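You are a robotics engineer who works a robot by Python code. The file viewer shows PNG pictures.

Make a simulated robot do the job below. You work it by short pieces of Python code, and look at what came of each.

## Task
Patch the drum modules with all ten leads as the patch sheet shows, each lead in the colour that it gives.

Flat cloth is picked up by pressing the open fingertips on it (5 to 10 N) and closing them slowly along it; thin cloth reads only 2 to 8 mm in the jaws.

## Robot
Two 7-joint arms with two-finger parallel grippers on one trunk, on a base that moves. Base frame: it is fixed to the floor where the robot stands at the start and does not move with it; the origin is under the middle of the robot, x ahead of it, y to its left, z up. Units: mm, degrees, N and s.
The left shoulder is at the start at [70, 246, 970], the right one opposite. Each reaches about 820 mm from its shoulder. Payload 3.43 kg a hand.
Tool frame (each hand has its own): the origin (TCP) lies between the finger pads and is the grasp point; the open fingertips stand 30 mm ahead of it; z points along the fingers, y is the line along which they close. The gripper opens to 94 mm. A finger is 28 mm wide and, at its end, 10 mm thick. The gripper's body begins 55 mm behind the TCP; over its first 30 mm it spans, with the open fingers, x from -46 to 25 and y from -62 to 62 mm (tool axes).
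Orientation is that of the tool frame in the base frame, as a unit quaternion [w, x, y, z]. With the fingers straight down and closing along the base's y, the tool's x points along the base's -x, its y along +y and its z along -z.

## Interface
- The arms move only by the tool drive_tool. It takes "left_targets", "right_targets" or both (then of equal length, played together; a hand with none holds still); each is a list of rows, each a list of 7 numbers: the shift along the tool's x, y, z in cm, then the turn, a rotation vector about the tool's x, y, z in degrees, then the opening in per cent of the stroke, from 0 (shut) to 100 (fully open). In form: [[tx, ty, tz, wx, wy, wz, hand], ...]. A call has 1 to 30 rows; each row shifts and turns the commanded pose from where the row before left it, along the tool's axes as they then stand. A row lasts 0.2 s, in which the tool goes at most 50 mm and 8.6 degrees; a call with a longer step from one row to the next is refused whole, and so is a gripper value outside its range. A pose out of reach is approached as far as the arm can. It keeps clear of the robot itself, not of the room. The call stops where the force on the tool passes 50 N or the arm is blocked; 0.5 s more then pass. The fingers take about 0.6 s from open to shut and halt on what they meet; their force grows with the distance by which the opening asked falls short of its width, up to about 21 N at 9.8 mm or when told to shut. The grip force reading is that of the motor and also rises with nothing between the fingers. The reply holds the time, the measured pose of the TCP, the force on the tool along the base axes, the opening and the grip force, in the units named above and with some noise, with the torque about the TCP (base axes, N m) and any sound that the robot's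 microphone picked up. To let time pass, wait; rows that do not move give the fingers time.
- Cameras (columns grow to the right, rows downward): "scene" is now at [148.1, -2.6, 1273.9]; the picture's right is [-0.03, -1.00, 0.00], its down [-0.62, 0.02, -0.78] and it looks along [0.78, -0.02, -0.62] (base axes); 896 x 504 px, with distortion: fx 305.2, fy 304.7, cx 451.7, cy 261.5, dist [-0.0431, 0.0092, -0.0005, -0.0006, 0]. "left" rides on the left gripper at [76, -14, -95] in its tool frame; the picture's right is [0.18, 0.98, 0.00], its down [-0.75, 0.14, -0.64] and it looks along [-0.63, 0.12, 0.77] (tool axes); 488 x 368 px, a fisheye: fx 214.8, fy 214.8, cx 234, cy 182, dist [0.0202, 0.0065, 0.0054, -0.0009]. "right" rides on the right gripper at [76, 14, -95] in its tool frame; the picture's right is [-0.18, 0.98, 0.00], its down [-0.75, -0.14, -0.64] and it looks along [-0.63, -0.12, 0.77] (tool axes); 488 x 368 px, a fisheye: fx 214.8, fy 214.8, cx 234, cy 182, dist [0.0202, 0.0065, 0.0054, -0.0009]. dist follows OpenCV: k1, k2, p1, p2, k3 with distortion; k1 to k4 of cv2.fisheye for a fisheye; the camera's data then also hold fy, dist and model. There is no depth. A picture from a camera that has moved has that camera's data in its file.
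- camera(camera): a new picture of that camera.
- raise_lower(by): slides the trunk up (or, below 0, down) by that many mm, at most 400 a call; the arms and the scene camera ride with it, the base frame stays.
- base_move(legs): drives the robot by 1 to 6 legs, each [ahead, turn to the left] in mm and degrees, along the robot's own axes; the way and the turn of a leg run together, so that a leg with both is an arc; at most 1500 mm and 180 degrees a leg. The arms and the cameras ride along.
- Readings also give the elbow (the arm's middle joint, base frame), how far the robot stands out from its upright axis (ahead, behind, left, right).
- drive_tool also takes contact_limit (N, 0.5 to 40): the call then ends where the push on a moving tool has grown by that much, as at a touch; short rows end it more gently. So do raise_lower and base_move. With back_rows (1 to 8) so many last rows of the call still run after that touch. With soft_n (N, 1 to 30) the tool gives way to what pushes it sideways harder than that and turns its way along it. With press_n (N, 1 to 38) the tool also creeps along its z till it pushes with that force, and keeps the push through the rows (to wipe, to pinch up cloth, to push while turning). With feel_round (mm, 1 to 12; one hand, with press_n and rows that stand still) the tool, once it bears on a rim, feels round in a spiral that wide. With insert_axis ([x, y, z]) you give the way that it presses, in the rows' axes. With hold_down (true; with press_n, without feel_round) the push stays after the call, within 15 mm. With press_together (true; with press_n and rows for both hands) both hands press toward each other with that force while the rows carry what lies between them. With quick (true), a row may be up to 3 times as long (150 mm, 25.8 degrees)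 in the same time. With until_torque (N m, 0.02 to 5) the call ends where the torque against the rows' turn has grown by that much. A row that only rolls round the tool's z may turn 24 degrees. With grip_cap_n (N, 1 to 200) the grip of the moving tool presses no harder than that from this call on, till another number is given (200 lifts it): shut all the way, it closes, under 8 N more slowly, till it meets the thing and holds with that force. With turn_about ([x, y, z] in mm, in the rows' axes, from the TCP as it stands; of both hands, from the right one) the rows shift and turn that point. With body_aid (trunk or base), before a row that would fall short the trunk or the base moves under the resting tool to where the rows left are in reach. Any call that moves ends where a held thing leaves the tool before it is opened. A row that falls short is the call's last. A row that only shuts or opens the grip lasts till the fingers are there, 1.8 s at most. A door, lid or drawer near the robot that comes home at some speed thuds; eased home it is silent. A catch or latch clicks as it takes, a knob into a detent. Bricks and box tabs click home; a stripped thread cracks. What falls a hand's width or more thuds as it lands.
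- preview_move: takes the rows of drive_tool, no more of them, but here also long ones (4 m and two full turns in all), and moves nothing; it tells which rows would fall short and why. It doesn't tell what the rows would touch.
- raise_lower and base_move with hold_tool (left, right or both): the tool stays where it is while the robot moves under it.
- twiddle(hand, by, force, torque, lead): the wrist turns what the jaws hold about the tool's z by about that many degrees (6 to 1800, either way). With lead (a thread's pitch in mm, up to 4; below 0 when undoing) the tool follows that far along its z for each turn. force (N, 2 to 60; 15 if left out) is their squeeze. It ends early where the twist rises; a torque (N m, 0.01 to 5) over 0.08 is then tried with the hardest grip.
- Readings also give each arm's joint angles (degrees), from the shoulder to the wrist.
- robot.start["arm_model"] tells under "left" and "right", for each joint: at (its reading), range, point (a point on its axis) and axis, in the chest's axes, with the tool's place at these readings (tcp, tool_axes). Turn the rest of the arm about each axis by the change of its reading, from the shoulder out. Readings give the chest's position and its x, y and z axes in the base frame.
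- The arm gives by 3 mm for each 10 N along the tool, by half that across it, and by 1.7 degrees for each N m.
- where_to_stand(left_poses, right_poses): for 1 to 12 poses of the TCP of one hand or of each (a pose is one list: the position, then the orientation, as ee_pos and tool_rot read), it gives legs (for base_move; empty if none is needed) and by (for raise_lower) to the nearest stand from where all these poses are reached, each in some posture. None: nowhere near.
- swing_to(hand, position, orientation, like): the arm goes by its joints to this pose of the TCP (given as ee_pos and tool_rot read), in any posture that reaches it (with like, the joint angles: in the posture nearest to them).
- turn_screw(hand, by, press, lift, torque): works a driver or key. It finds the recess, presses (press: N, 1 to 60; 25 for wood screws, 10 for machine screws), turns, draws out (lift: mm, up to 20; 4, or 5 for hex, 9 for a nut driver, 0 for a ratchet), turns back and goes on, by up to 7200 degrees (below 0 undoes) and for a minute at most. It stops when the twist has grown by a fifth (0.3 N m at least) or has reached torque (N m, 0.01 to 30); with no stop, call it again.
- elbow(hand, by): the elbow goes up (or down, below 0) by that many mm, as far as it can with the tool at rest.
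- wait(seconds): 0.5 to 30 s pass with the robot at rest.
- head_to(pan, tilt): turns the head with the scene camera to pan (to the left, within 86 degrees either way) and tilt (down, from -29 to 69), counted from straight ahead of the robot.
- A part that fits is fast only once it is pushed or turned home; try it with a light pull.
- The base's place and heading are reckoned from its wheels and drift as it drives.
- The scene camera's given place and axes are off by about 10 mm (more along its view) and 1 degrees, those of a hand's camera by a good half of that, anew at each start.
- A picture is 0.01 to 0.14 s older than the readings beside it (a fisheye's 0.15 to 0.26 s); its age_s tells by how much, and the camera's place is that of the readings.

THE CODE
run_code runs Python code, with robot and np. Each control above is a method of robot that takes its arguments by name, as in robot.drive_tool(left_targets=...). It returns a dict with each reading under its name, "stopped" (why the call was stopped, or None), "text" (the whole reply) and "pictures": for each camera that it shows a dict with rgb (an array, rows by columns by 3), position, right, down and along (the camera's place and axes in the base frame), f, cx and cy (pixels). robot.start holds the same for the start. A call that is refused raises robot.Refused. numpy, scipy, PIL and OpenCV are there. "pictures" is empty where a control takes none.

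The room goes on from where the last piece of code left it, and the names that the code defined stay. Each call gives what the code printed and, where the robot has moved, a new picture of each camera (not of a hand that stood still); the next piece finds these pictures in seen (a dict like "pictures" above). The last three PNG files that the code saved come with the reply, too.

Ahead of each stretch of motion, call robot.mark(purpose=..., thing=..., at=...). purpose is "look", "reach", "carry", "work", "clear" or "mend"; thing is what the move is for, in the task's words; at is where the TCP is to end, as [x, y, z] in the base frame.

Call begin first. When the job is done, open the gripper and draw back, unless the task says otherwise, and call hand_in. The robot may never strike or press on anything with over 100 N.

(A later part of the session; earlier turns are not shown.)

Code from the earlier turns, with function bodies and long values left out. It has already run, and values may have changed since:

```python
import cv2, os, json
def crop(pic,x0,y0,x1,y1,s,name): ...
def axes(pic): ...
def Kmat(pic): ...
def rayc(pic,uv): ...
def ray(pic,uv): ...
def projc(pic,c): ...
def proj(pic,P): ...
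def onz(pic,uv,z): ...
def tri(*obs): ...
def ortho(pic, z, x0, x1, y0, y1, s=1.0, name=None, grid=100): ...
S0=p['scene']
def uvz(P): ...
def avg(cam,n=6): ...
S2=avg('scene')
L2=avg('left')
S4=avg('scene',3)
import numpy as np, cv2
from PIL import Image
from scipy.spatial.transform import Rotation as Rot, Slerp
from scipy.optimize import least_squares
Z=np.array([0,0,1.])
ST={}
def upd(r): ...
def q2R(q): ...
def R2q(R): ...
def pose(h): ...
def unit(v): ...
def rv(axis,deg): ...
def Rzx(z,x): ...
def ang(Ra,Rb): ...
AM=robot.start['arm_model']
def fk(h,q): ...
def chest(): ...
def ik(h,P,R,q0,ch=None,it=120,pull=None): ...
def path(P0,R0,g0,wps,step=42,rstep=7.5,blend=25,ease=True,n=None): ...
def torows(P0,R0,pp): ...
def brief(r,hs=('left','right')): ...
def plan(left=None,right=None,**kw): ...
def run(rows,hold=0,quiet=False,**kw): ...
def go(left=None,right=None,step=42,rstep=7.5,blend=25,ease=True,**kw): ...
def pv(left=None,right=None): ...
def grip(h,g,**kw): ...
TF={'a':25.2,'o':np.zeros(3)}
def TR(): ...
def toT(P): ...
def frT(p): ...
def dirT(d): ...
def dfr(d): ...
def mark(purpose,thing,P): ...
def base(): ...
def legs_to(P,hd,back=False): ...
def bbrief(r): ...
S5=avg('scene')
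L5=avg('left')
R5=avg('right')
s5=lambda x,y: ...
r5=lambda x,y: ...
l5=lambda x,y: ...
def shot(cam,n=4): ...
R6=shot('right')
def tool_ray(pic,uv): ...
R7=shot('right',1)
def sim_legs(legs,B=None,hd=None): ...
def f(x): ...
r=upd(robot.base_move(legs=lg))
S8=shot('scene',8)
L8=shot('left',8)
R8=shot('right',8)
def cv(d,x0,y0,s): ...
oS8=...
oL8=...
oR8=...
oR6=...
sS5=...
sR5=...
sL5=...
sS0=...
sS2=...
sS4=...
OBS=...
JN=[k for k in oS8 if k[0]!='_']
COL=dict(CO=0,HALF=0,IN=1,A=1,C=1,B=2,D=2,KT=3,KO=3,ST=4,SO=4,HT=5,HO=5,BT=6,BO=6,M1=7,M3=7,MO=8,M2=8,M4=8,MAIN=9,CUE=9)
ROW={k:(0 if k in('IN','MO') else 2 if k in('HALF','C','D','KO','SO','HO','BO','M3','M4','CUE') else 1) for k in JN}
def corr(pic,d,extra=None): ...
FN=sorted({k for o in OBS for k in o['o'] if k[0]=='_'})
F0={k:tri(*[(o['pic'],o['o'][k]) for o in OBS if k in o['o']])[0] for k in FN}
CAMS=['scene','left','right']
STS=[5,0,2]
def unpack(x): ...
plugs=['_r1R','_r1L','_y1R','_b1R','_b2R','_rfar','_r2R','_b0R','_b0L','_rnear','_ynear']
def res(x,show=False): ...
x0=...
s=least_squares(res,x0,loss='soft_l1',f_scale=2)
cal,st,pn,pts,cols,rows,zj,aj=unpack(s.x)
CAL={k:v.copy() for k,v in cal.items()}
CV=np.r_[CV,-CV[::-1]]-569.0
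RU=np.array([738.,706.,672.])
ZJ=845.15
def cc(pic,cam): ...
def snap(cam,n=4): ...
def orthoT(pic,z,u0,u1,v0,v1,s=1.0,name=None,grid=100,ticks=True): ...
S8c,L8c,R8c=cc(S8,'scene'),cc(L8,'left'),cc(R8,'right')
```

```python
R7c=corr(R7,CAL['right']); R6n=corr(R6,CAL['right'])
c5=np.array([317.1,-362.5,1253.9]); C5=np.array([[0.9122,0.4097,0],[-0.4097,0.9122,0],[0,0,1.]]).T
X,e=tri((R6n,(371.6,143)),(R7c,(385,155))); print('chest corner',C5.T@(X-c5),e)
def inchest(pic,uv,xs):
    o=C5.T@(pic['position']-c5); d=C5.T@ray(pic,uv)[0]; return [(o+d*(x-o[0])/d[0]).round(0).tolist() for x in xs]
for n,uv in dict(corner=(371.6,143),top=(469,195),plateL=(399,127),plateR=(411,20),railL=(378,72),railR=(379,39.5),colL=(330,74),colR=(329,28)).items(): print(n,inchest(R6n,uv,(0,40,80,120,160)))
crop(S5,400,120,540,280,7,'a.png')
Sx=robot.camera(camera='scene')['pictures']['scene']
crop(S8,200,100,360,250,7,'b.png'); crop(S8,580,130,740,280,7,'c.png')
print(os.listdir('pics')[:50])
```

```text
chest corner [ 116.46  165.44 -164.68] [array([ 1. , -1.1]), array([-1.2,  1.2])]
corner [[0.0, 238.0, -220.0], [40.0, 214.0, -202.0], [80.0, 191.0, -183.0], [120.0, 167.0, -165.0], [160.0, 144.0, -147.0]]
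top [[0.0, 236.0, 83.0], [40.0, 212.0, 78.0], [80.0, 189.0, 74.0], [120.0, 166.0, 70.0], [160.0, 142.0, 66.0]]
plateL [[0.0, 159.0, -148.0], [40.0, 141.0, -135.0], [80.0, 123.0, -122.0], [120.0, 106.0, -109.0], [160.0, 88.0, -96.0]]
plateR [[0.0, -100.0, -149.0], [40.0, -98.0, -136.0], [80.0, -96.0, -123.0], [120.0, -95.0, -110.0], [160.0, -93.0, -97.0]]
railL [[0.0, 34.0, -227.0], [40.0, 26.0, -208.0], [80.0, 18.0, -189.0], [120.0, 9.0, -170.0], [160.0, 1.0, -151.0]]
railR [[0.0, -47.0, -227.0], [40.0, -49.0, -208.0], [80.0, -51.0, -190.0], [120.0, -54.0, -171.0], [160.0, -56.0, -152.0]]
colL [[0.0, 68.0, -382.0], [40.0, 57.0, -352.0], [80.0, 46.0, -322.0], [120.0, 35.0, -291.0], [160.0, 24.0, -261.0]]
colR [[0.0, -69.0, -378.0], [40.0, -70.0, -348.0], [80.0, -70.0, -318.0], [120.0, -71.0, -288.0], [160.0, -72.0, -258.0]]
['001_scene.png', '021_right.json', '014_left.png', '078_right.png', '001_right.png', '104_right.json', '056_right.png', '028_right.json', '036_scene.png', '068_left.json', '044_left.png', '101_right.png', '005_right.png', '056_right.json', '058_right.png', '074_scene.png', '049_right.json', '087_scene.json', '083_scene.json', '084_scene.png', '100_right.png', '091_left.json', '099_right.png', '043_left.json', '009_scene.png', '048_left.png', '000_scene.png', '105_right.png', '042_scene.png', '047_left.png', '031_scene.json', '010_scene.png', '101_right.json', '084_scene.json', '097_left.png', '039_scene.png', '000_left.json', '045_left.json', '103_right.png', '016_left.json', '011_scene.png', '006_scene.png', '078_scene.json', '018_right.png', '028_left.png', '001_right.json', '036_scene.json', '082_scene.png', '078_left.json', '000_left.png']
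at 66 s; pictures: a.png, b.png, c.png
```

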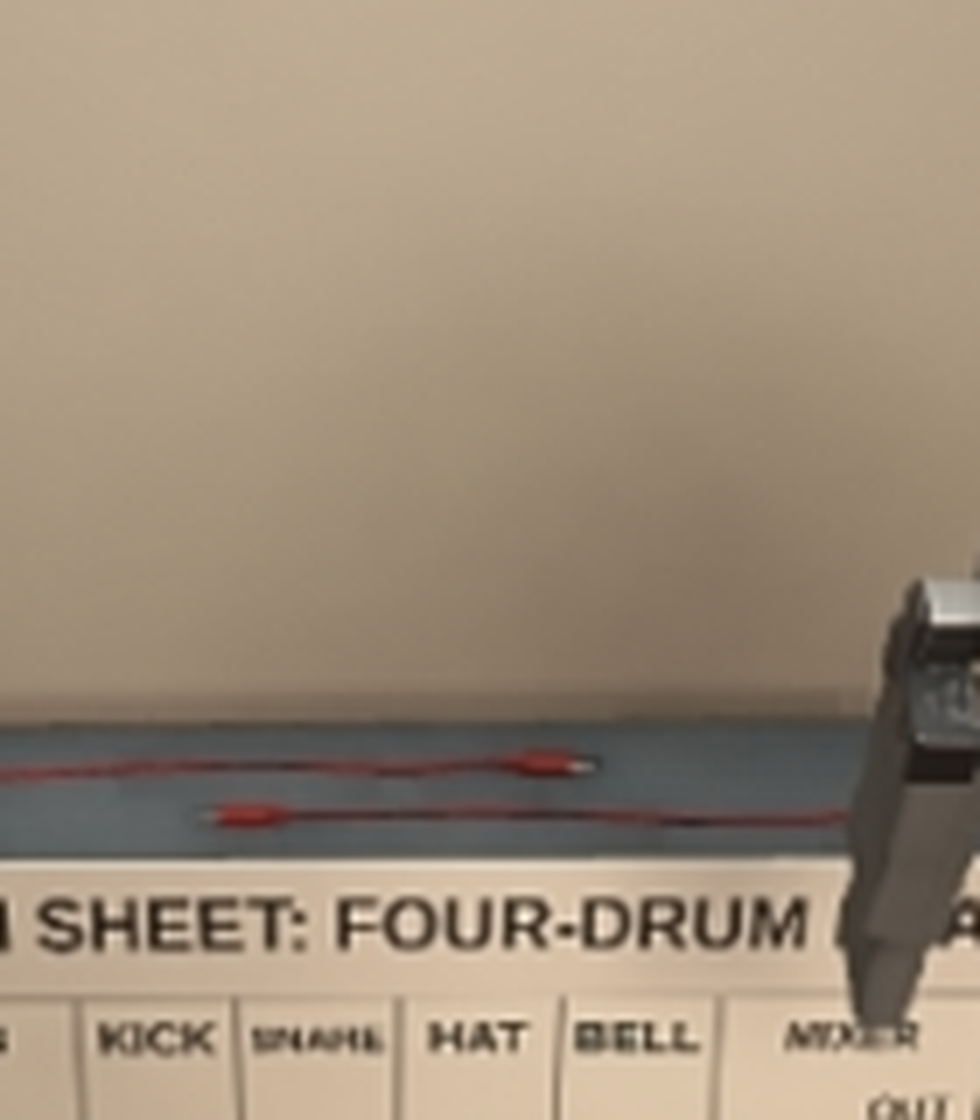

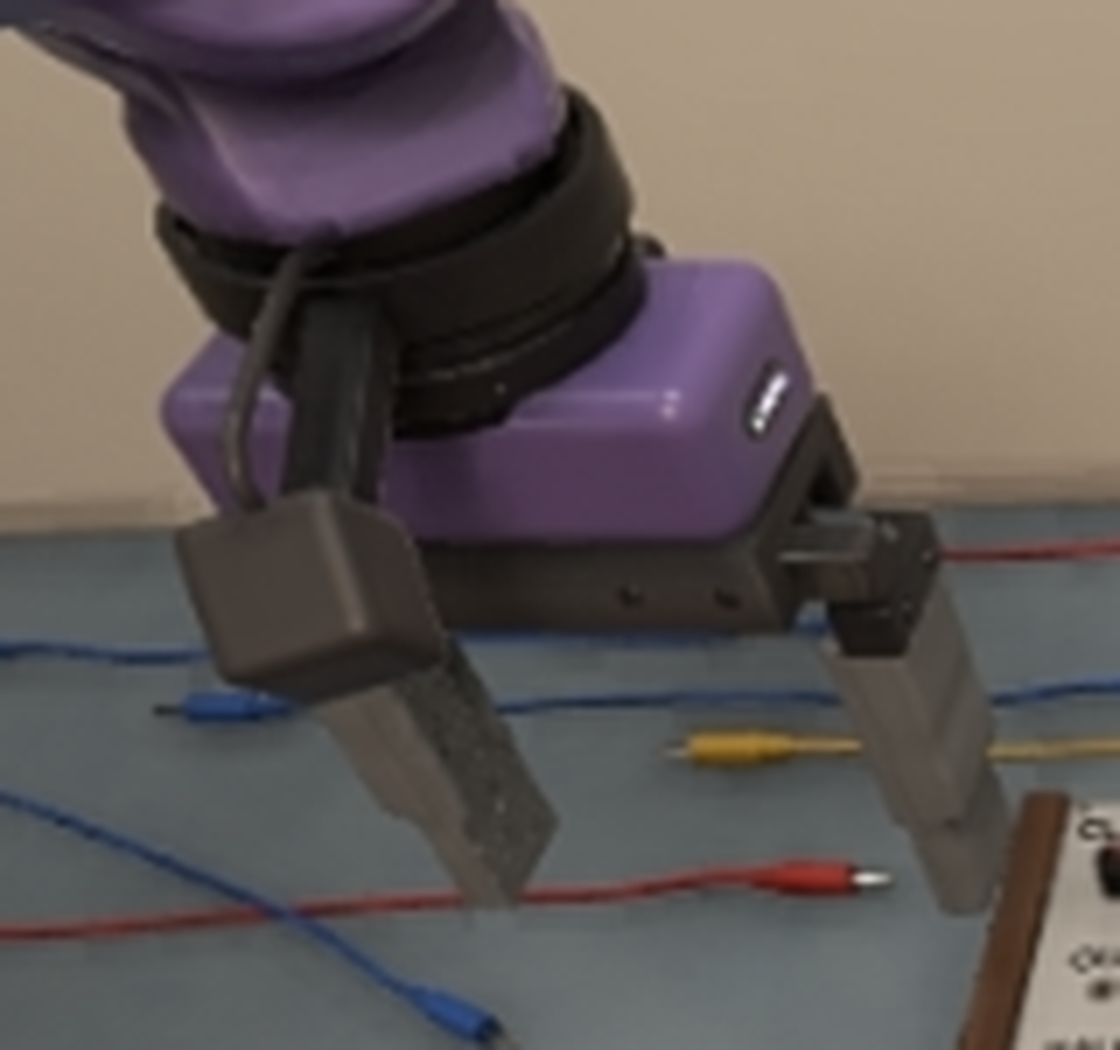

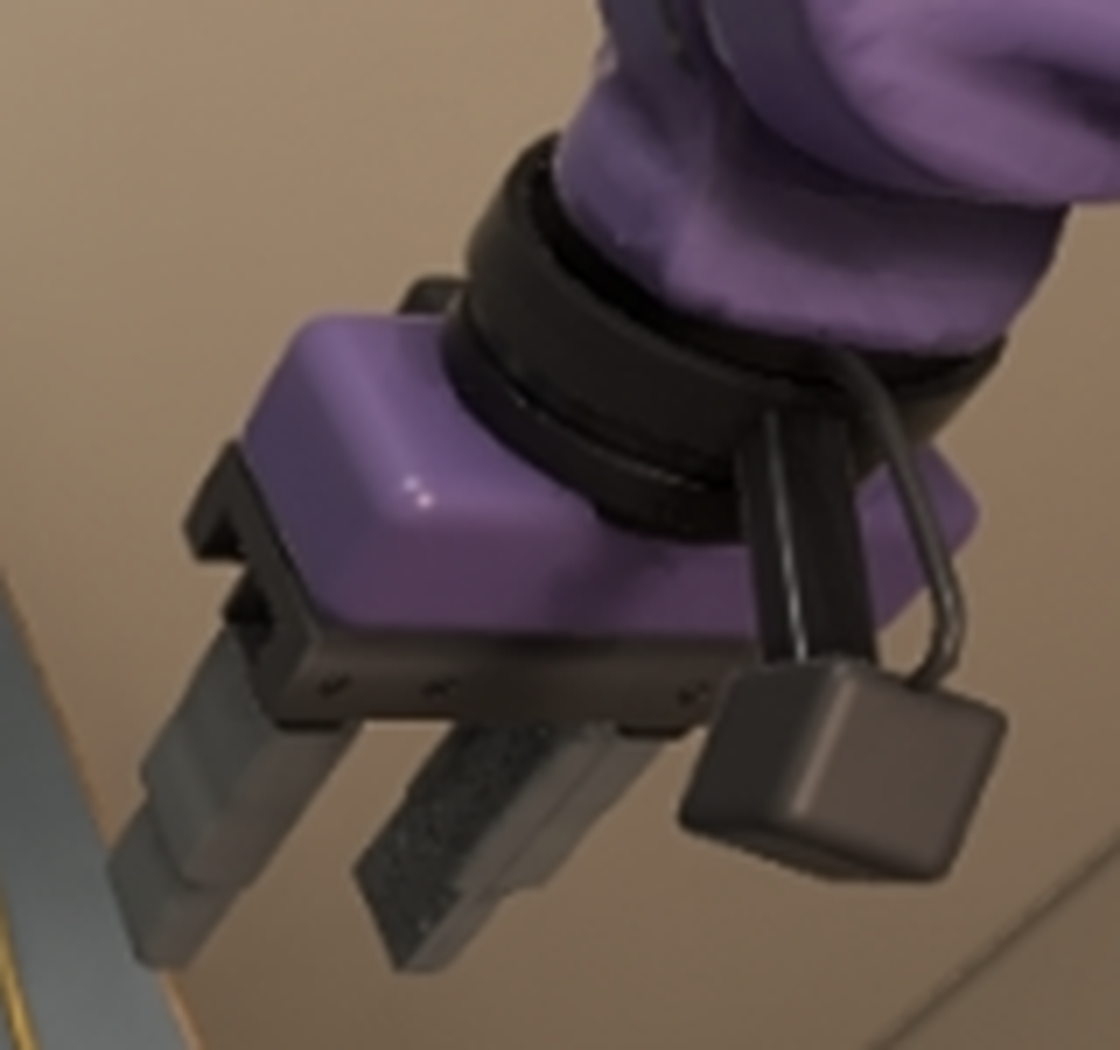

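```python
print(toT(onz(S8c,[(640,305),(689,304),(640,293)],0)))
def Rpick(d,al,beta=0):
    d=dfr(unit([d[0],d[1],0])); a=np.radians(al); R=Rzx(-Z*np.cos(a)+d*np.sin(a),-d)
    return rv(d,beta)@R if beta else R
def Rins(az,al):
    f=dfr([np.cos(np.radians(az)),np.sin(np.radians(az)),0]); a=np.radians(al); return Rzx(f*np.cos(a)-Z*np.sin(a),Z)
def chT(u,v,z,hd=0): return frT([u,v,z]),rv(Z,TF['a']+hd)
def allik(h,P,R,ch,n=40,seed=0):
    rs=np.random.RandomState(seed); rg=np.array(AM[h]['range']); out=[]
    for i in range(n):
        q,e,pts=ik(h,P,R,rs.uniform(rg[:,0]*.8,rg[:,1]*.8),ch,it=60)
        if e<1: out.append((q,toT(pts[3]),toT(pts[5])))
    return out
np.set_printoptions(precision=0)
for name,h,P,R,ch in [('pickL','left',frT([856,-240,830]),Rpick([0,1],15),chT(290,-405,1050)),('pickR','right',frT([866,-570,830]),Rpick([0,-1],15),chT(290,-405,1050)),
      ('insL','left',frT([680,-435,867]),Rins(0,15),chT(130,-500,1050)),('insR','right',frT([680,-570,867]),Rins(0,15),chT(130,-500,1050))]:
    o=allik(h,P,R,ch); print(name,len(o))
    for q,e,w in sorted(o,key=lambda t:(np.sign(t[0][5]),t[1][2])):
        if q[0]>0: print('  ',q,e,w)
```

```text
[[  991.37 -1529.42     0.  ]
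 [  986.15 -1784.23     0.  ]
 [ 1059.54 -1557.95     0.  ]]
pickL 23
   [  74.   27.  107.   81.  -63. -138. -169.] [622. -50. 984.] [ 856. -289. 1014.]
   [  75.   28.  105.   81.  -63. -136. -170.] [622. -49. 989.] [ 856. -289. 1014.]
   [  75.   28.  105.   81.  -63. -136. -170.] [623. -49. 989.] [ 856. -289. 1014.]
   [  75.   28.  105.   81.  -63. -136. -170.] [623. -49. 989.] [ 856. -289. 1014.]
   [110.  22.  55.  81. -47. -94. 169.] [ 626.  -74. 1130.] [ 856. -289. 1014.]
   [113.  19.  49.  81. -44. -90. 167.] [ 625.  -84. 1144.] [ 856. -289. 1014.]
   [116.  18.  46.  81. -42. -87. 165.] [ 623.  -92. 1154.] [ 856. -289. 1014.]
   [117.  17.  44.  81. -40. -86. 164.] [ 623.  -96. 1159.] [ 856. -289. 1014.]
   [125.   5.  28.  81. -26. -73. 152.] [ 612. -146. 1195.] [ 856. -289. 1014.]
   [131. -21.  -0.  81.  15. -62. 123.] [ 583. -260. 1207.] [ 856. -289. 1014.]
   [  68.   25.  116.   81.   -3.  148. -104.] [618. -59. 958.] [ 856. -289. 1014.]
   [ 89.  29.  86.  81.  40. 120. -79.] [ 628.  -45. 1042.] [ 856. -289. 1014.]
   [103.  26.  65.  81.  63. 103. -70.] [ 628.  -58. 1100.] [ 856. -289. 1014.]
   [105.  25.  62.  81.  67. 101. -69.] [ 628.  -62. 1108.] [ 856. -289. 1014.]
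   [109.  22.  56.  81.  74.  96. -68.] [ 627.  -71. 1126.] [ 856. -289. 1014.]
   [113.  20.  50.  81.  82.  90. -67.] [ 625.  -83. 1144.] [ 856. -289. 1014.]
   [118.  15.  42.  81.  92.  84. -66.] [ 622. -101. 1164.] [ 856. -289. 1014.]
   [118.  15.  41.  81.  94.  83. -66.] [ 621. -104. 1166.] [ 856. -289. 1014.]
   [120.  13.  38.  81.  98.  81. -67.] [ 619. -113. 1174.] [ 856. -289. 1014.]
   [123.   8.  31.  81. 108.  76. -68.] [ 615. -134. 1188.] [ 856. -289. 1014.]
   [124.   7.  29.  81. 111.  74. -69.] [ 613. -140. 1192.] [ 856. -289. 1014.]
   [129.  -4.  17.  81. 131.  66. -75.] [ 602. -188. 1209.] [ 856. -289. 1014.]
   [130.  -9.  12.  81. 140.  64. -79.] [ 597. -209. 1211.] [ 856. -289. 1014.]
pickR 22
   [  71.   25.  112.   78.  -65. -142. -169.] [ 623. -749.  972.] [ 866. -521. 1013.]
   [  72.   25.  110.   78.  -65. -141. -170.] [ 623. -750.  975.] [ 866. -521. 1014.]
   [  72.   25.  110.   78.  -65. -141. -170.] [ 623. -750.  975.] [ 866. -521. 1014.]
   [  72.   25.  110.   78.  -65. -140. -170.] [ 623. -750.  976.] [ 866. -521. 1014.]
   [107.  22.  58.  78. -48. -97. 169.] [ 630. -736. 1118.] [ 866. -521. 1014.]
   [108.  21.  57.  78. -48. -97. 169.] [ 630. -734. 1121.] [ 866. -521. 1014.]
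   [114.  17.  48.  78. -42. -89. 164.] [ 627. -717. 1145.] [ 866. -521. 1014.]
   [114.  17.  47.  78. -42. -89. 164.] [ 627. -716. 1146.] [ 866. -521. 1014.]
   [124.   4.  27.  78. -25. -74. 150.] [ 616. -660. 1189.] [ 866. -521. 1014.]
   [129. -18.   2.  78.  12. -63. 125.] [ 591. -561. 1202.] [ 866. -521. 1014.]
   [  68.   24.  116.   78.   -4.  147. -105.] [ 621. -743.  959.] [ 866. -521. 1014.]
   [ 89.  27.  86.  78.  40. 119. -80.] [ 630. -758. 1043.] [ 866. -521. 1014.]
   [103.  24.  65.  78.  64. 103. -72.] [ 631. -745. 1098.] [ 866. -521. 1014.]
   [105.  23.  62.  78.  67. 101. -71.] [ 631. -742. 1106.] [ 866. -521. 1014.]
   [108.  21.  56.  78.  75.  96. -69.] [ 630. -733. 1123.] [ 866. -521. 1014.]
   [112.  19.  50.  78.  82.  91. -69.] [ 628. -722. 1138.] [ 866. -521. 1014.]
   [117.  14.  42.  78.  93.  85. -68.] [ 625. -703. 1159.] [ 866. -521. 1014.]
   [118.  12.  39.  78.  97.  82. -69.] [ 623. -695. 1166.] [ 866. -521. 1014.]
   [120.  11.  36.  78. 101.  80. -69.] [ 622. -688. 1172.] [ 866. -521. 1014.]
   [120.  10.  35.  78. 102.  80. -69.] [ 621. -686. 1174.] [ 866. -521. 1014.]
   [123.   6.  29.  78. 111.  75. -71.] [ 617. -666. 1186.] [ 866. -521. 1014.]
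   [127.  -4.  17.  78. 131.  68. -76.] [ 607. -621. 1202.] [ 866. -521. 1014.]
insL 17
   [  79.   35.   77.  118. -152. -101.  -48.] [ 448. -112.  996.] [ 496. -435.  916.]
   [  84.   34.   72.  118. -150. -101.  -44.] [ 454. -117. 1014.] [ 496. -435.  916.]
   [ 115.   16.   43.  118. -134.  -95.  -17.] [ 467. -196. 1150.] [ 496. -435.  916.]
   [ 120.   10.   39.  118. -132.  -92.  -12.] [ 461. -223. 1174.] [ 496. -435.  916.]
   [ 137.  -18.   24.  118. -125.  -75.    8.] [ 405. -355. 1229.] [ 496. -435.  916.]
   [ 41.  32. 114. 118. -48.  93.  45.] [ 380. -125.  861.] [ 496. -435.  916.]
   [ 46.  33. 109. 118. -46.  95.  49.] [ 392. -118.  879.] [ 496. -435.  916.]
   [ 65.  36.  91. 118. -40.  99.  60.] [ 428. -107.  944.] [ 496. -435.  916.]
   [ 88.  33.  69. 118. -30. 101.  76.] [ 458. -121. 1028.] [ 496. -435.  916.]
   [ 91.  32.  66. 118. -29. 101.  79.] [ 461. -126. 1042.] [ 496. -435.  916.]
   [ 95.  30.  62. 118. -26. 100.  83.] [ 464. -133. 1059.] [ 496. -435.  916.]
   [103.  25.  54. 118. -21.  99.  91.] [ 469. -153. 1097.] [ 496. -435.  916.]
   [105.  24.  53. 118. -20.  99.  93.] [ 469. -157. 1102.] [ 496. -435.  916.]
   [109.  21.  49. 118. -17.  98.  97.] [ 470. -170. 1121.] [ 496. -435.  916.]
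   [120.  10.  39. 118.  -7.  92. 113.] [ 461. -223. 1175.] [ 496. -435.  916.]
   [121.   8.  37. 118.  -5.  91. 115.] [ 459. -231. 1181.] [ 496. -435.  916.]
   [122.   7.  37. 118.  -5.  91. 116.] [ 458. -234. 1182.] [ 496. -435.  916.]
insR 17
   [  79.   36.   77.  119. -153. -100.  -49.] [ 445. -893.  994.] [ 496. -570.  916.]
   [  84.   35.   73.  119. -151. -100.  -45.] [ 451. -888. 1013.] [ 496. -570.  916.]
   [ 116.   15.   42.  119. -134.  -94.  -16.] [ 465. -804. 1155.] [ 496. -570.  916.]
   [ 120.   10.   38.  119. -132.  -92.  -12.] [ 461. -781. 1175.] [ 496. -570.  916.]
   [ 137.  -18.   24.  119. -126.  -75.    9.] [ 404. -645. 1230.] [ 496. -570.  916.]
   [ 41.  33. 114. 119. -47.  92.  46.] [ 377. -879.  862.] [ 496. -570.  916.]
   [ 46.  34. 109. 119. -46.  94.  49.] [ 390. -886.  880.] [ 496. -570.  916.]
   [ 65.  37.  91. 119. -40.  98.  61.] [ 425. -897.  944.] [ 496. -570.  916.]
   [ 89.  33.  68. 119. -30. 100.  78.] [ 457. -882. 1034.] [ 496. -570.  916.]
   [ 91.  32.  66. 119. -29. 100.  79.] [ 459. -879. 1043.] [ 496. -570.  916.]
   [ 95.  31.  61. 119. -26. 100.  83.] [ 463. -871. 1061.] [ 496. -570.  916.]
   [103.  26.  54. 119. -21.  99.  91.] [ 467. -852. 1096.] [ 496. -570.  916.]
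   [106.  24.  51. 119. -19.  98.  94.] [ 468. -844. 1107.] [ 496. -570.  916.]
   [110.  21.  48. 119. -16.  97.  99.] [ 468. -830. 1126.] [ 496. -570.  916.]
   [110.  21.  47. 119. -16.  97.  99.] [ 468. -830. 1127.] [ 496. -570.  916.]
   [122.   9.  37. 119.  -6.  91. 115.] [ 459. -773. 1181.] [ 496. -570.  916.]
   [122.   9.  37. 119.  -6.  91. 115.] [ 458. -772. 1181.] [ 496. -570.  916.]
at 66 s; pictures: none, as the robot has not moved
```

```python
np.set_printoptions(precision=2)
for nm,q in dict(L2=L2,L5=L5,L8=L8).items(): print(nm,q['position'],q['along']*100)
for nm,q in dict(R6=R6,R7=R7,R8=R8,L8=L8).items(): print(nm,(q['position']-q['P'])@q['R'],(axes(q)@q['R']*100).ravel())
for i in range(3):
    rr=robot.camera(camera='left'); print({k:v for k,v in rr.items() if k not in('pictures',)},rr['pictures']['left']['position'])
print(open('pics/104_right.json').read())
crop(L8,60,110,400,330,4.5,'a.png'); crop(R8,60,110,400,330,4.5,'b.png'); crop(R5,60,110,400,330,4.5,'c.png')
```

```text
L2 [ 424.3  113.9 1341.7] [ 63.97  -4.86 -76.71]
L5 [ 572.8   -7.9 1341.8] [ 52.6   36.61 -76.76]
L8 [ 664.6  -87.1 1091.3] [ 53.81  35.33 -76.53]
R6 [ 74.51  14.39 -93.8 ] [-18.46  98.27   0.14 -75.35 -14.07 -64.23 -63.12 -11.96  76.64]
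R7 [ 78.17  14.38 -94.88] [-18.51  98.27  -0.33 -75.38 -14.42 -64.11 -63.05 -11.62  76.74]
R8 [ 77.12  15.1  -93.67] [-18.7   98.23   0.07 -75.31 -14.29 -64.22 -63.07 -12.05  76.66]
L8 [ 76.34 -15.56 -96.3 ] [ 18.46  98.28  -0.08 -75.23  14.08 -64.37 -63.25  11.94  76.53]
{'stopped': None, 'text': 'taken', 'taken': ''} [ 664.6  -87.1 1091.3]
{'stopped': None, 'text': 'taken', 'taken': ''} [ 664.6  -87.1 1091.3]
{'stopped': None, 'text': 'taken', 'taken': ''} [ 664.6  -87.1 1091.3]
{"position": [778.8, -514.8, 1084.1], "right": [-0.2129, 0.977, 0.0073], "down": [0.7487, 0.1583, 0.6438], "along": [0.6278, 0.1426, -0.7652], "f": 214.8, "cx": 234.0, "cy": 182.0, "fy": 214.8, "dist": [0.0202, 0.0065, 0.0054, -0.0009], "model": "fisheye", "age_s": 0.231}
at 66 s; pictures: a.png, b.png, c.png
```

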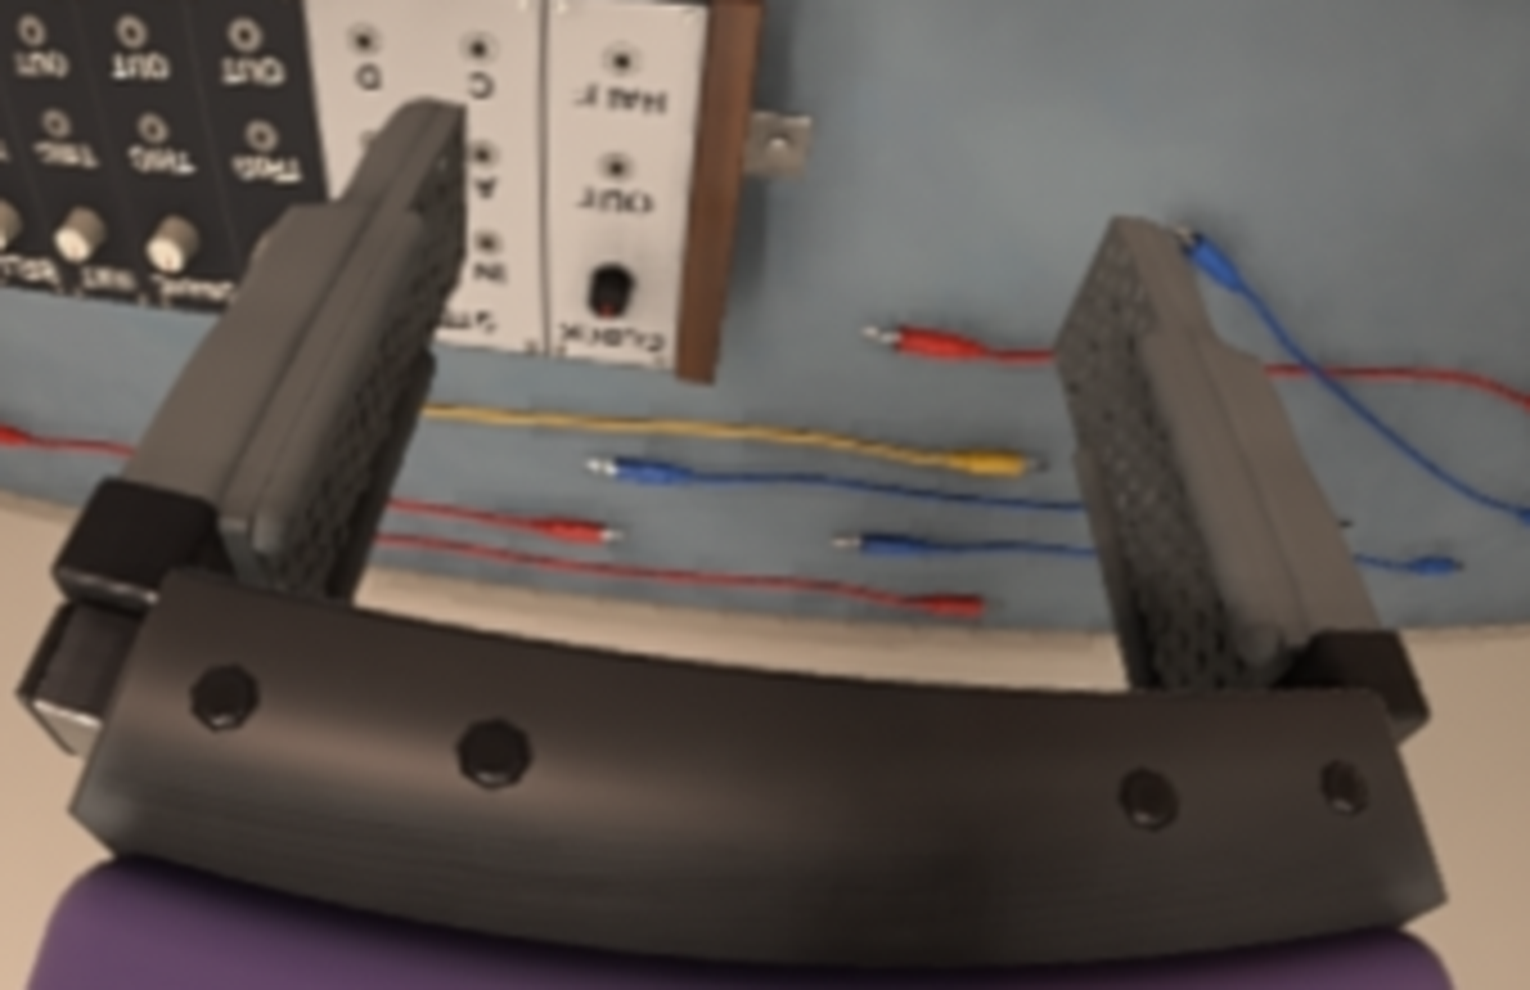

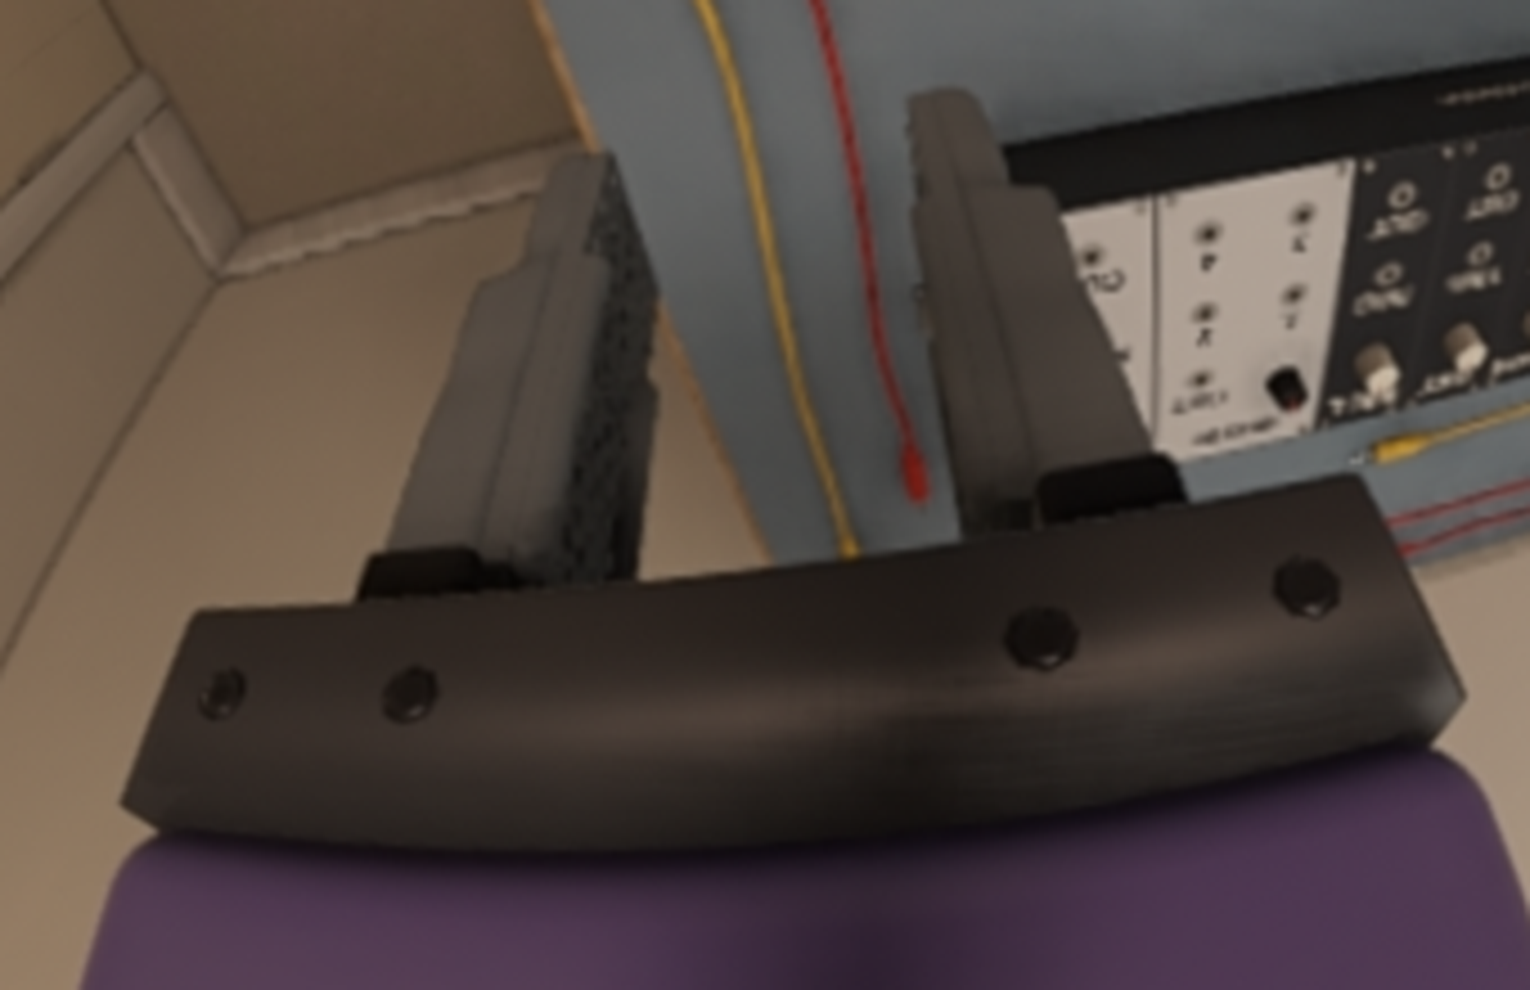

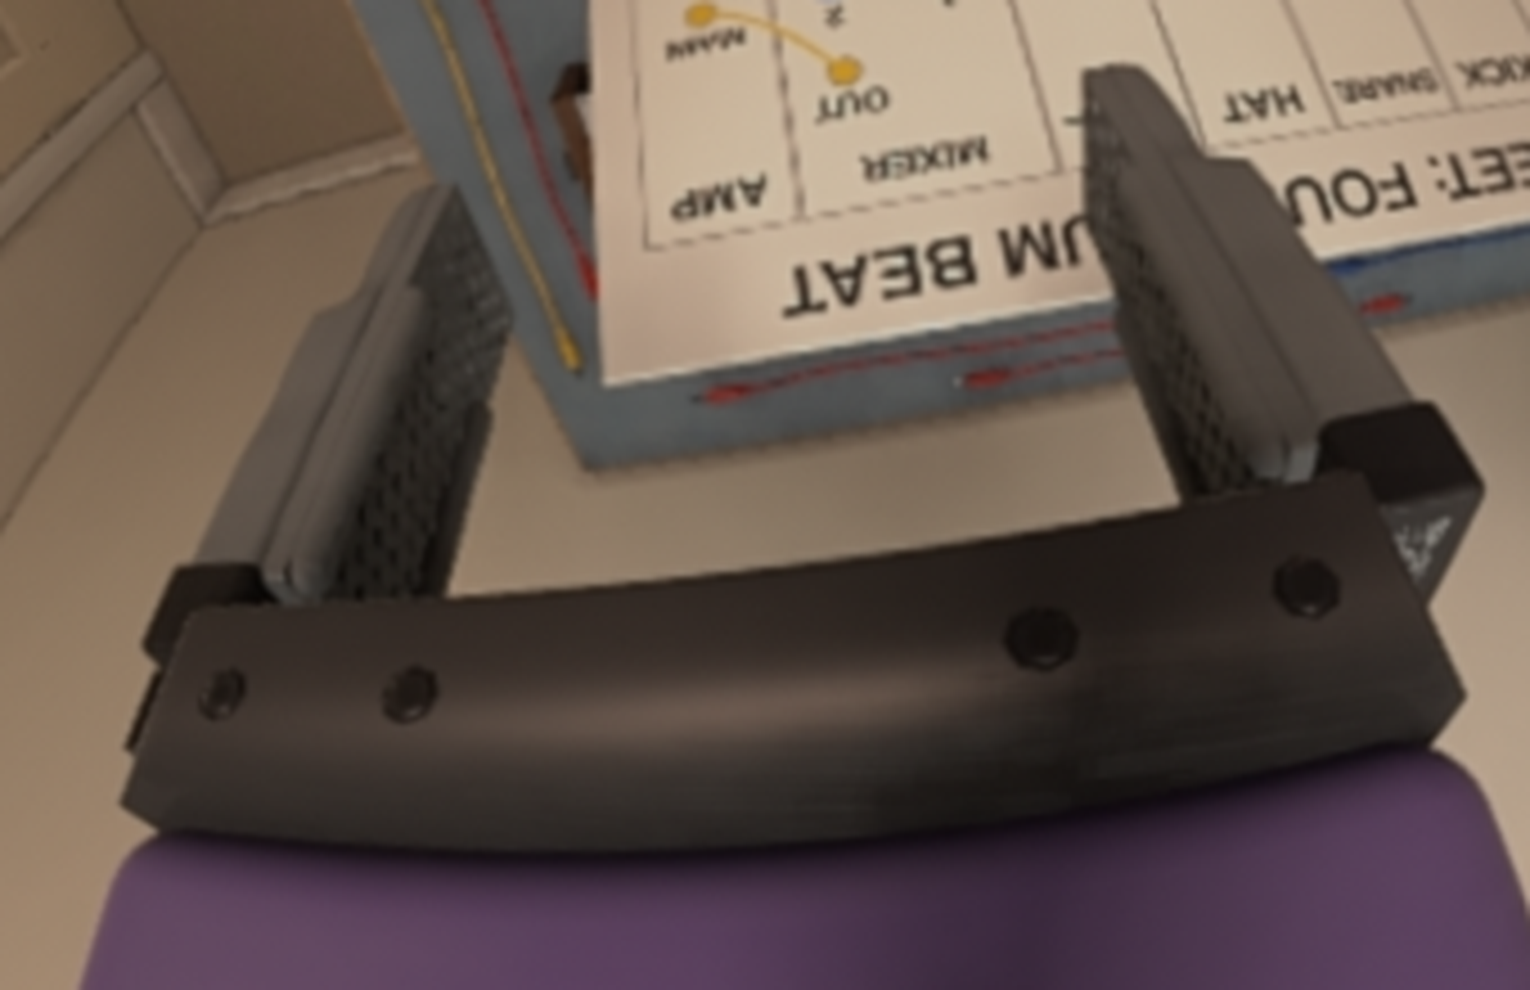

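```python
def nomcam(h):
    sg=1 if h=='right' else -1; ps=np.radians(10.64)*sg; c,s_=np.cos(ps),np.sin(ps); t=np.radians(40)
    A=np.array([[-s_,c,0],[-np.cos(t)*c,-np.cos(t)*s_,-np.sin(t)],[-np.sin(t)*c,-np.sin(t)*s_,np.cos(t)]])
    return np.array([76,14.2*sg,-95.]),A
def toolof(pic,h):
    t,A=nomcam(h); M=axes(pic).T@A; u_,_,v_=np.linalg.svd(M); R=u_@v_; return pic['position']-R@t,R
def toolcam(h,d):
    t,A=nomcam(h); q={k:v for k,v in R8.items() if k in('f','fy','cx','cy','dist','model')}; q.update(position=t,right=A[0],down=A[1],along=A[2]); return corr(q,d)
GL=cv({'s-b':(224,697),'s-a':(492,752),'s+a':(1149,798),'s+b':(1345,787),'f-':(170,571),'f+':(1383,691),'r-':(69,811),'r+':(1447,902),('t',1,-47.1):(466,104),('t',1,47.1):(1114,216),('t',-1,47.1):(1053,352)},60,110,4.5)
GRt=cv({'s-b':(222,693),'s-a':(410,693),'s+a':(1042,636),'s+b':(1306,586),'f-':(196,610),'f+':(1360,475),'r-':(120,803),'r+':(1467,694),('t',1,-21.1):(611,152),('t',-1,-21.1):(659,295),('t',1,21.1):(908,97),('t',1,-47):(455,183),('t',-1,-47):(514,322),('t',1,47):(1083,70)},60,110,4.5)
def gpt(k,g):
    xs,zs,a_,b_,xr,c_,z1,z2,xt=g
    if k[0]=='t': return [k[1]*xt,k[2],30]
    sg=1 if k[1]=='+' else -1
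    if k[0]=='s': return [xs,sg*(a_ if k[2]=='a' else b_),zs]
    return [xr,sg*c_,z1 if k[0]=='f' else z2]
def gres(cal,g,show=False):
    out=[]
    for h,G in(('left',GL),('right',GRt)):
        e=proj(toolcam(h,cal[h]),[gpt(k,g) for k in G])-np.array(list(G.values())); out.append((e/np.array([0.3 if k[0]=='s' else 0.6 for k in G])[:,None]).ravel())
        if show: print(h,[(k,x.round(1).tolist()) for k,x in zip(G,e)])
    return np.concatenate(out)
def res2(x,show=False):
    cal=unpack(x[:-9])[0]; return np.r_[res(x[:-9],show),gres(cal,x[-9:],show)]
s2=least_squares(res2,np.r_[s.x,25,-63,23,39,24,50,-55,-72,12],loss='soft_l1',f_scale=2); res2(s2.x,True)
cal,st,pn,pts,cols,rows,zj,aj=unpack(s2.x[:-9]); GG=s2.x[-9:]
print(cal,GG,sep='\n'); print(cols,np.diff(cols),rows,np.diff(rows),zj,aj); print(pn)
```

```text
scene 8 rms 0.25 [('_rnear', [-0.0, -1.1]), ('_b0R', [-1.3, -0.1])]
left 8 rms 0.16 []
right 8 rms 0.20 []
right 5 rms 0.18 []
scene 5 rms 0.21 []
right 5 rms 0.32 [('_b0R', [-1.2, 0.1]), ('_r1R', [0.9, -0.1])]
left 5 rms 0.19 []
scene 0 rms 0.19 []
scene 2 rms 0.11 []
scene 2 rms 0.17 []
left [('s-b', [-0.1, -0.0]), ('s-a', [0.1, 0.2]), ('s+a', [0.1, -0.1]), ('s+b', [-0.1, -0.1]), ('f-', [-0.0, -0.1]), ('f+', [-1.0, 0.6]), ('r-', [-0.5, 0.2]), ('r+', [0.1, -0.8]), (('t', 1, -47.1), [0.2, 0.5]), (('t', 1, 47.1), [0.9, 0.0]), (('t', -1, 47.1), [0.3, 0.2])]
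right [('s-b', [0.3, -0.0]), ('s-a', [-0.1, 0.1]), ('s+a', [-0.1, 0.1]), ('s+b', [0.1, -0.1]), ('f-', [-0.5, 0.4]), ('f+', [-0.1, -0.7]), ('r-', [-0.0, -0.1]), ('r+', [-0.3, 0.4]), (('t', 1, -21.1), [0.6, -0.5]), (('t', -1, -21.1), [1.0, -0.0]), (('t', 1, 21.1), [-1.2, 0.0]), (('t', 1, -47), [-0.1, 0.2]), (('t', -1, -47), [0.6, -0.5]), (('t', 1, 47), [-0.3, 0.1])]
{'scene': array([ -3.29,  -3.49, -12.99,  -0.75,  -0.35,  -0.9 ]), 'left': array([ 0.72, -9.1 ,  5.69, -0.36, -0.35, -0.42]), 'right': array([ 1.41, -2.26,  1.71,  0.09, -0.01,  0.7 ])}
[ 23.05 -61.21  21.63  39.31  22.54  46.95 -52.77 -71.29  13.71]
[-396.71 -436.55 -470.34 -508.53 -549.25 -590.02 -630.89 -669.2  -703.26 -743.14] [-39.83 -33.8  -38.19 -40.71 -40.78 -40.87 -38.31 -34.06 -39.88] [737.05 705.16 671.29] [-31.89 -33.87] 844.2428013209516 25.557924309589875
[[ 0.04  0.15  0.11 -0.02  0.01 -0.02]
 [-0.46 -0.54  0.3   0.1  -0.06 -0.06]
 [ 0.56  0.36 -0.31 -0.05 -0.05  0.01]
 [ 0.32  0.25 -0.96 -0.01 -0.09  0.08]
 [ 0.    0.    0.33 -0.01 -0.04  0.  ]
 [-0.05  0.4  -0.21 -0.02  0.1   0.02]
 [ 0.42 -1.15  0.58 -0.04  0.05  0.05]
 [-0.01 -0.02 -0.02  0.02  0.01 -0.01]
 [-0.14 -0.09 -0.14 -0.   -0.04  0.01]
 [ 0.06 -0.09 -0.33 -0.01  0.05 -0.  ]]
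at 66 s; pictures: none, as the robot has not moved
```

```python
CAL={k:v.copy() for k,v in cal.items()}
CV=np.array([173.2,133.35,99.45,61.2,20.4]); CV=np.r_[CV,-CV[::-1]]-569.85; RU=np.array([737.05,705.16,671.29]); ZJ=844.25
JT={k:np.array([RU[ROW[k]],CV[COL[k]],ZJ]) for k in JN}
def pose(h):
    return toolof(robot.camera(camera=h)['pictures'][h],h)
def shot(cam,n=4):
    q=avg(cam,n)
    if cam!='scene': q['P'],q['R']=toolof(q,cam)
    return q
def snap(cam,n=4): return cc(shot(cam,n),cam)
AL=12.; ZT=800.; SF=29.
def pickpose(F,d,up=0,al=None,beta=0):
    al=AL if al is None else al
    R=Rpick(d,al,beta); dd=dfr(unit([d[0],d[1],0]))
    return frT([F[0],F[1],ZT+up])-SF*dd-R@np.array([14,0,30.]),R
S8c=cc(S8,'scene')
orthoT(S8c,804.7,820,910,-620,-200,3.4,'a.png',grid=20)
FL,dL=(856.5,-228.5),(0,1); FR,dR=(864,-581),(0,-1)
stand=chT(320,-520,1050,15)
LIKE=[108,22,56,81,74,96,-68]
r=upd(robot.raise_lower(by=45))
c,C=chest(); HOV={}
for h,F,d in(('left',FL,dL),('right',FR,dR)):
    P,R=pickpose(F,d,0); q,e,pts=ik(h,P,R,LIKE,stand,pull=LIKE); print(h,q,e,toT(pts[3]))
    P,R=pickpose(F,d,120); q,e,pts=ik(h,P,R,LIKE,stand,pull=LIKE); print(h,q,e,toT(pts[3]))
    M=C@stand[1].T; HOV[h]=(c+M@(P-stand[0]),M@R,q); print(toT(HOV[h][0]))
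    q0=np.array(ST[h+'_joint angles'])
    print(np.array([toT(c+C@fk(h,q0+(q-q0)*t)[0]) for t in np.linspace(0,1,7)]).round(0))
```

```text
left [106.64  16.97  59.13  74.18  75.68  92.86 -81.17] 0.0014071090773985107 [ 575.6  -134.33 1117.02]
left [118.67  16.55  60.53  71.95  78.96 105.73 -91.84] 0.0027076412279580585 [ 557.06 -141.83 1174.04]
[ 766.16 -473.19  952.94]
[[ 639. -353. 1041.]
 [ 710. -485. 1062.]
 [ 789. -554. 1116.]
 [ 862. -548. 1144.]
 [ 897. -499. 1107.]
 [ 864. -463. 1022.]
 [ 766. -473.  953.]]
right [111.19  32.17  57.83  94.37  73.85  96.39 -49.18] 0.0013926459156510173 [ 723.89 -804.32 1128.82]
right [124.68  31.82  59.2   92.38  78.4  109.96 -60.24] 0.0006147216026756024 [ 699.55 -808.89 1185.26]
[ 677.85 -769.84  952.95]
[[ 557. -817. 1034.]
 [ 589. -689. 1070.]
 [ 671. -631. 1141.]
 [ 771. -659. 1169.]
 [ 826. -730. 1115.]
 [ 790. -780. 1015.]
 [ 678. -770.  953.]]
at 67 s; pictures: scene, right, left, a.png
```

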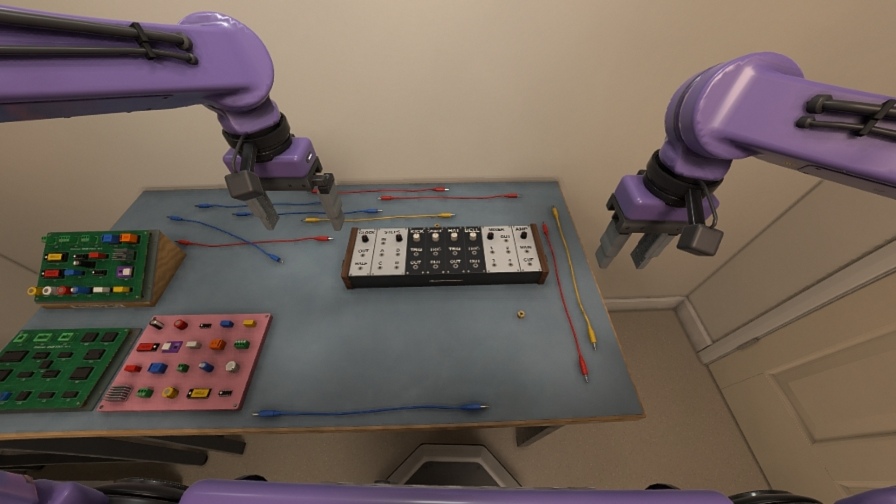

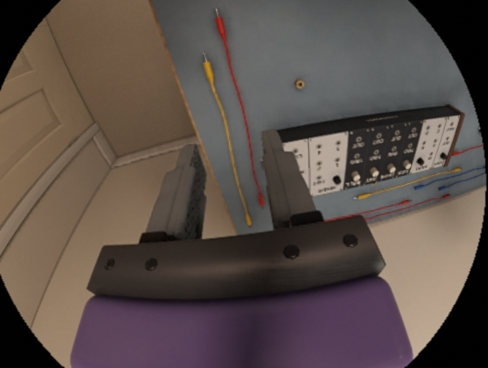

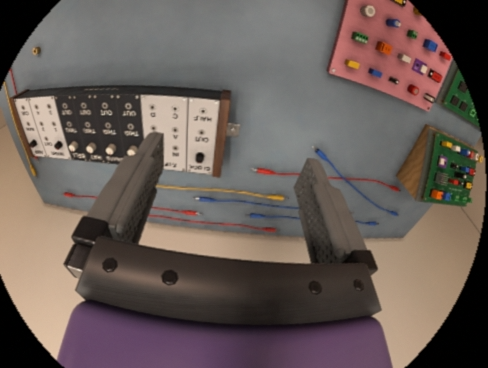

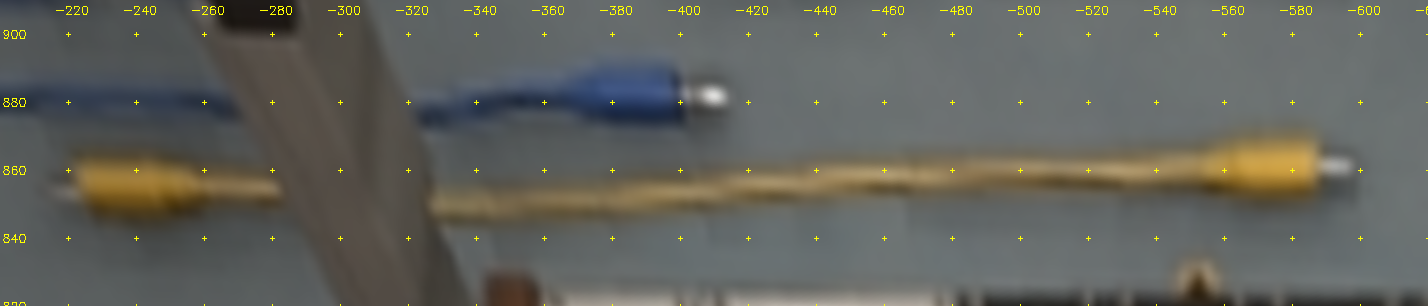

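```python
FL,FR=(854.5,-224),(861.5,-586)
mark("reach","yellow lead",pickpose(FR,dR)[0])
for h in('right','left'):
    P,R,q=HOV[h]
    r=upd(robot.swing_to(hand=h,position=P.tolist(),orientation=R2q(R),like=q.tolist())); brief(r,(h,))
```

```text
right T [ 677.3 -769.   953.5] z [-0.06, -0.2, -0.98] x [0.3, 0.93, -0.21] F [ 0.  -0.4  0.2] w 42.2 gf 0.1 q [126, 31, 58, 92, 80, 109, -60]
left T [ 767.2 -473.5  953.3] z [0.07, 0.2, -0.98] x [-0.3, -0.93, -0.21] F [ 0.4 -0.2  0.4] w 94.2 gf 0.1 q [119, 16, 60, 72, 80, 105, -92]
at 77 s; pictures: scene, right, left
```

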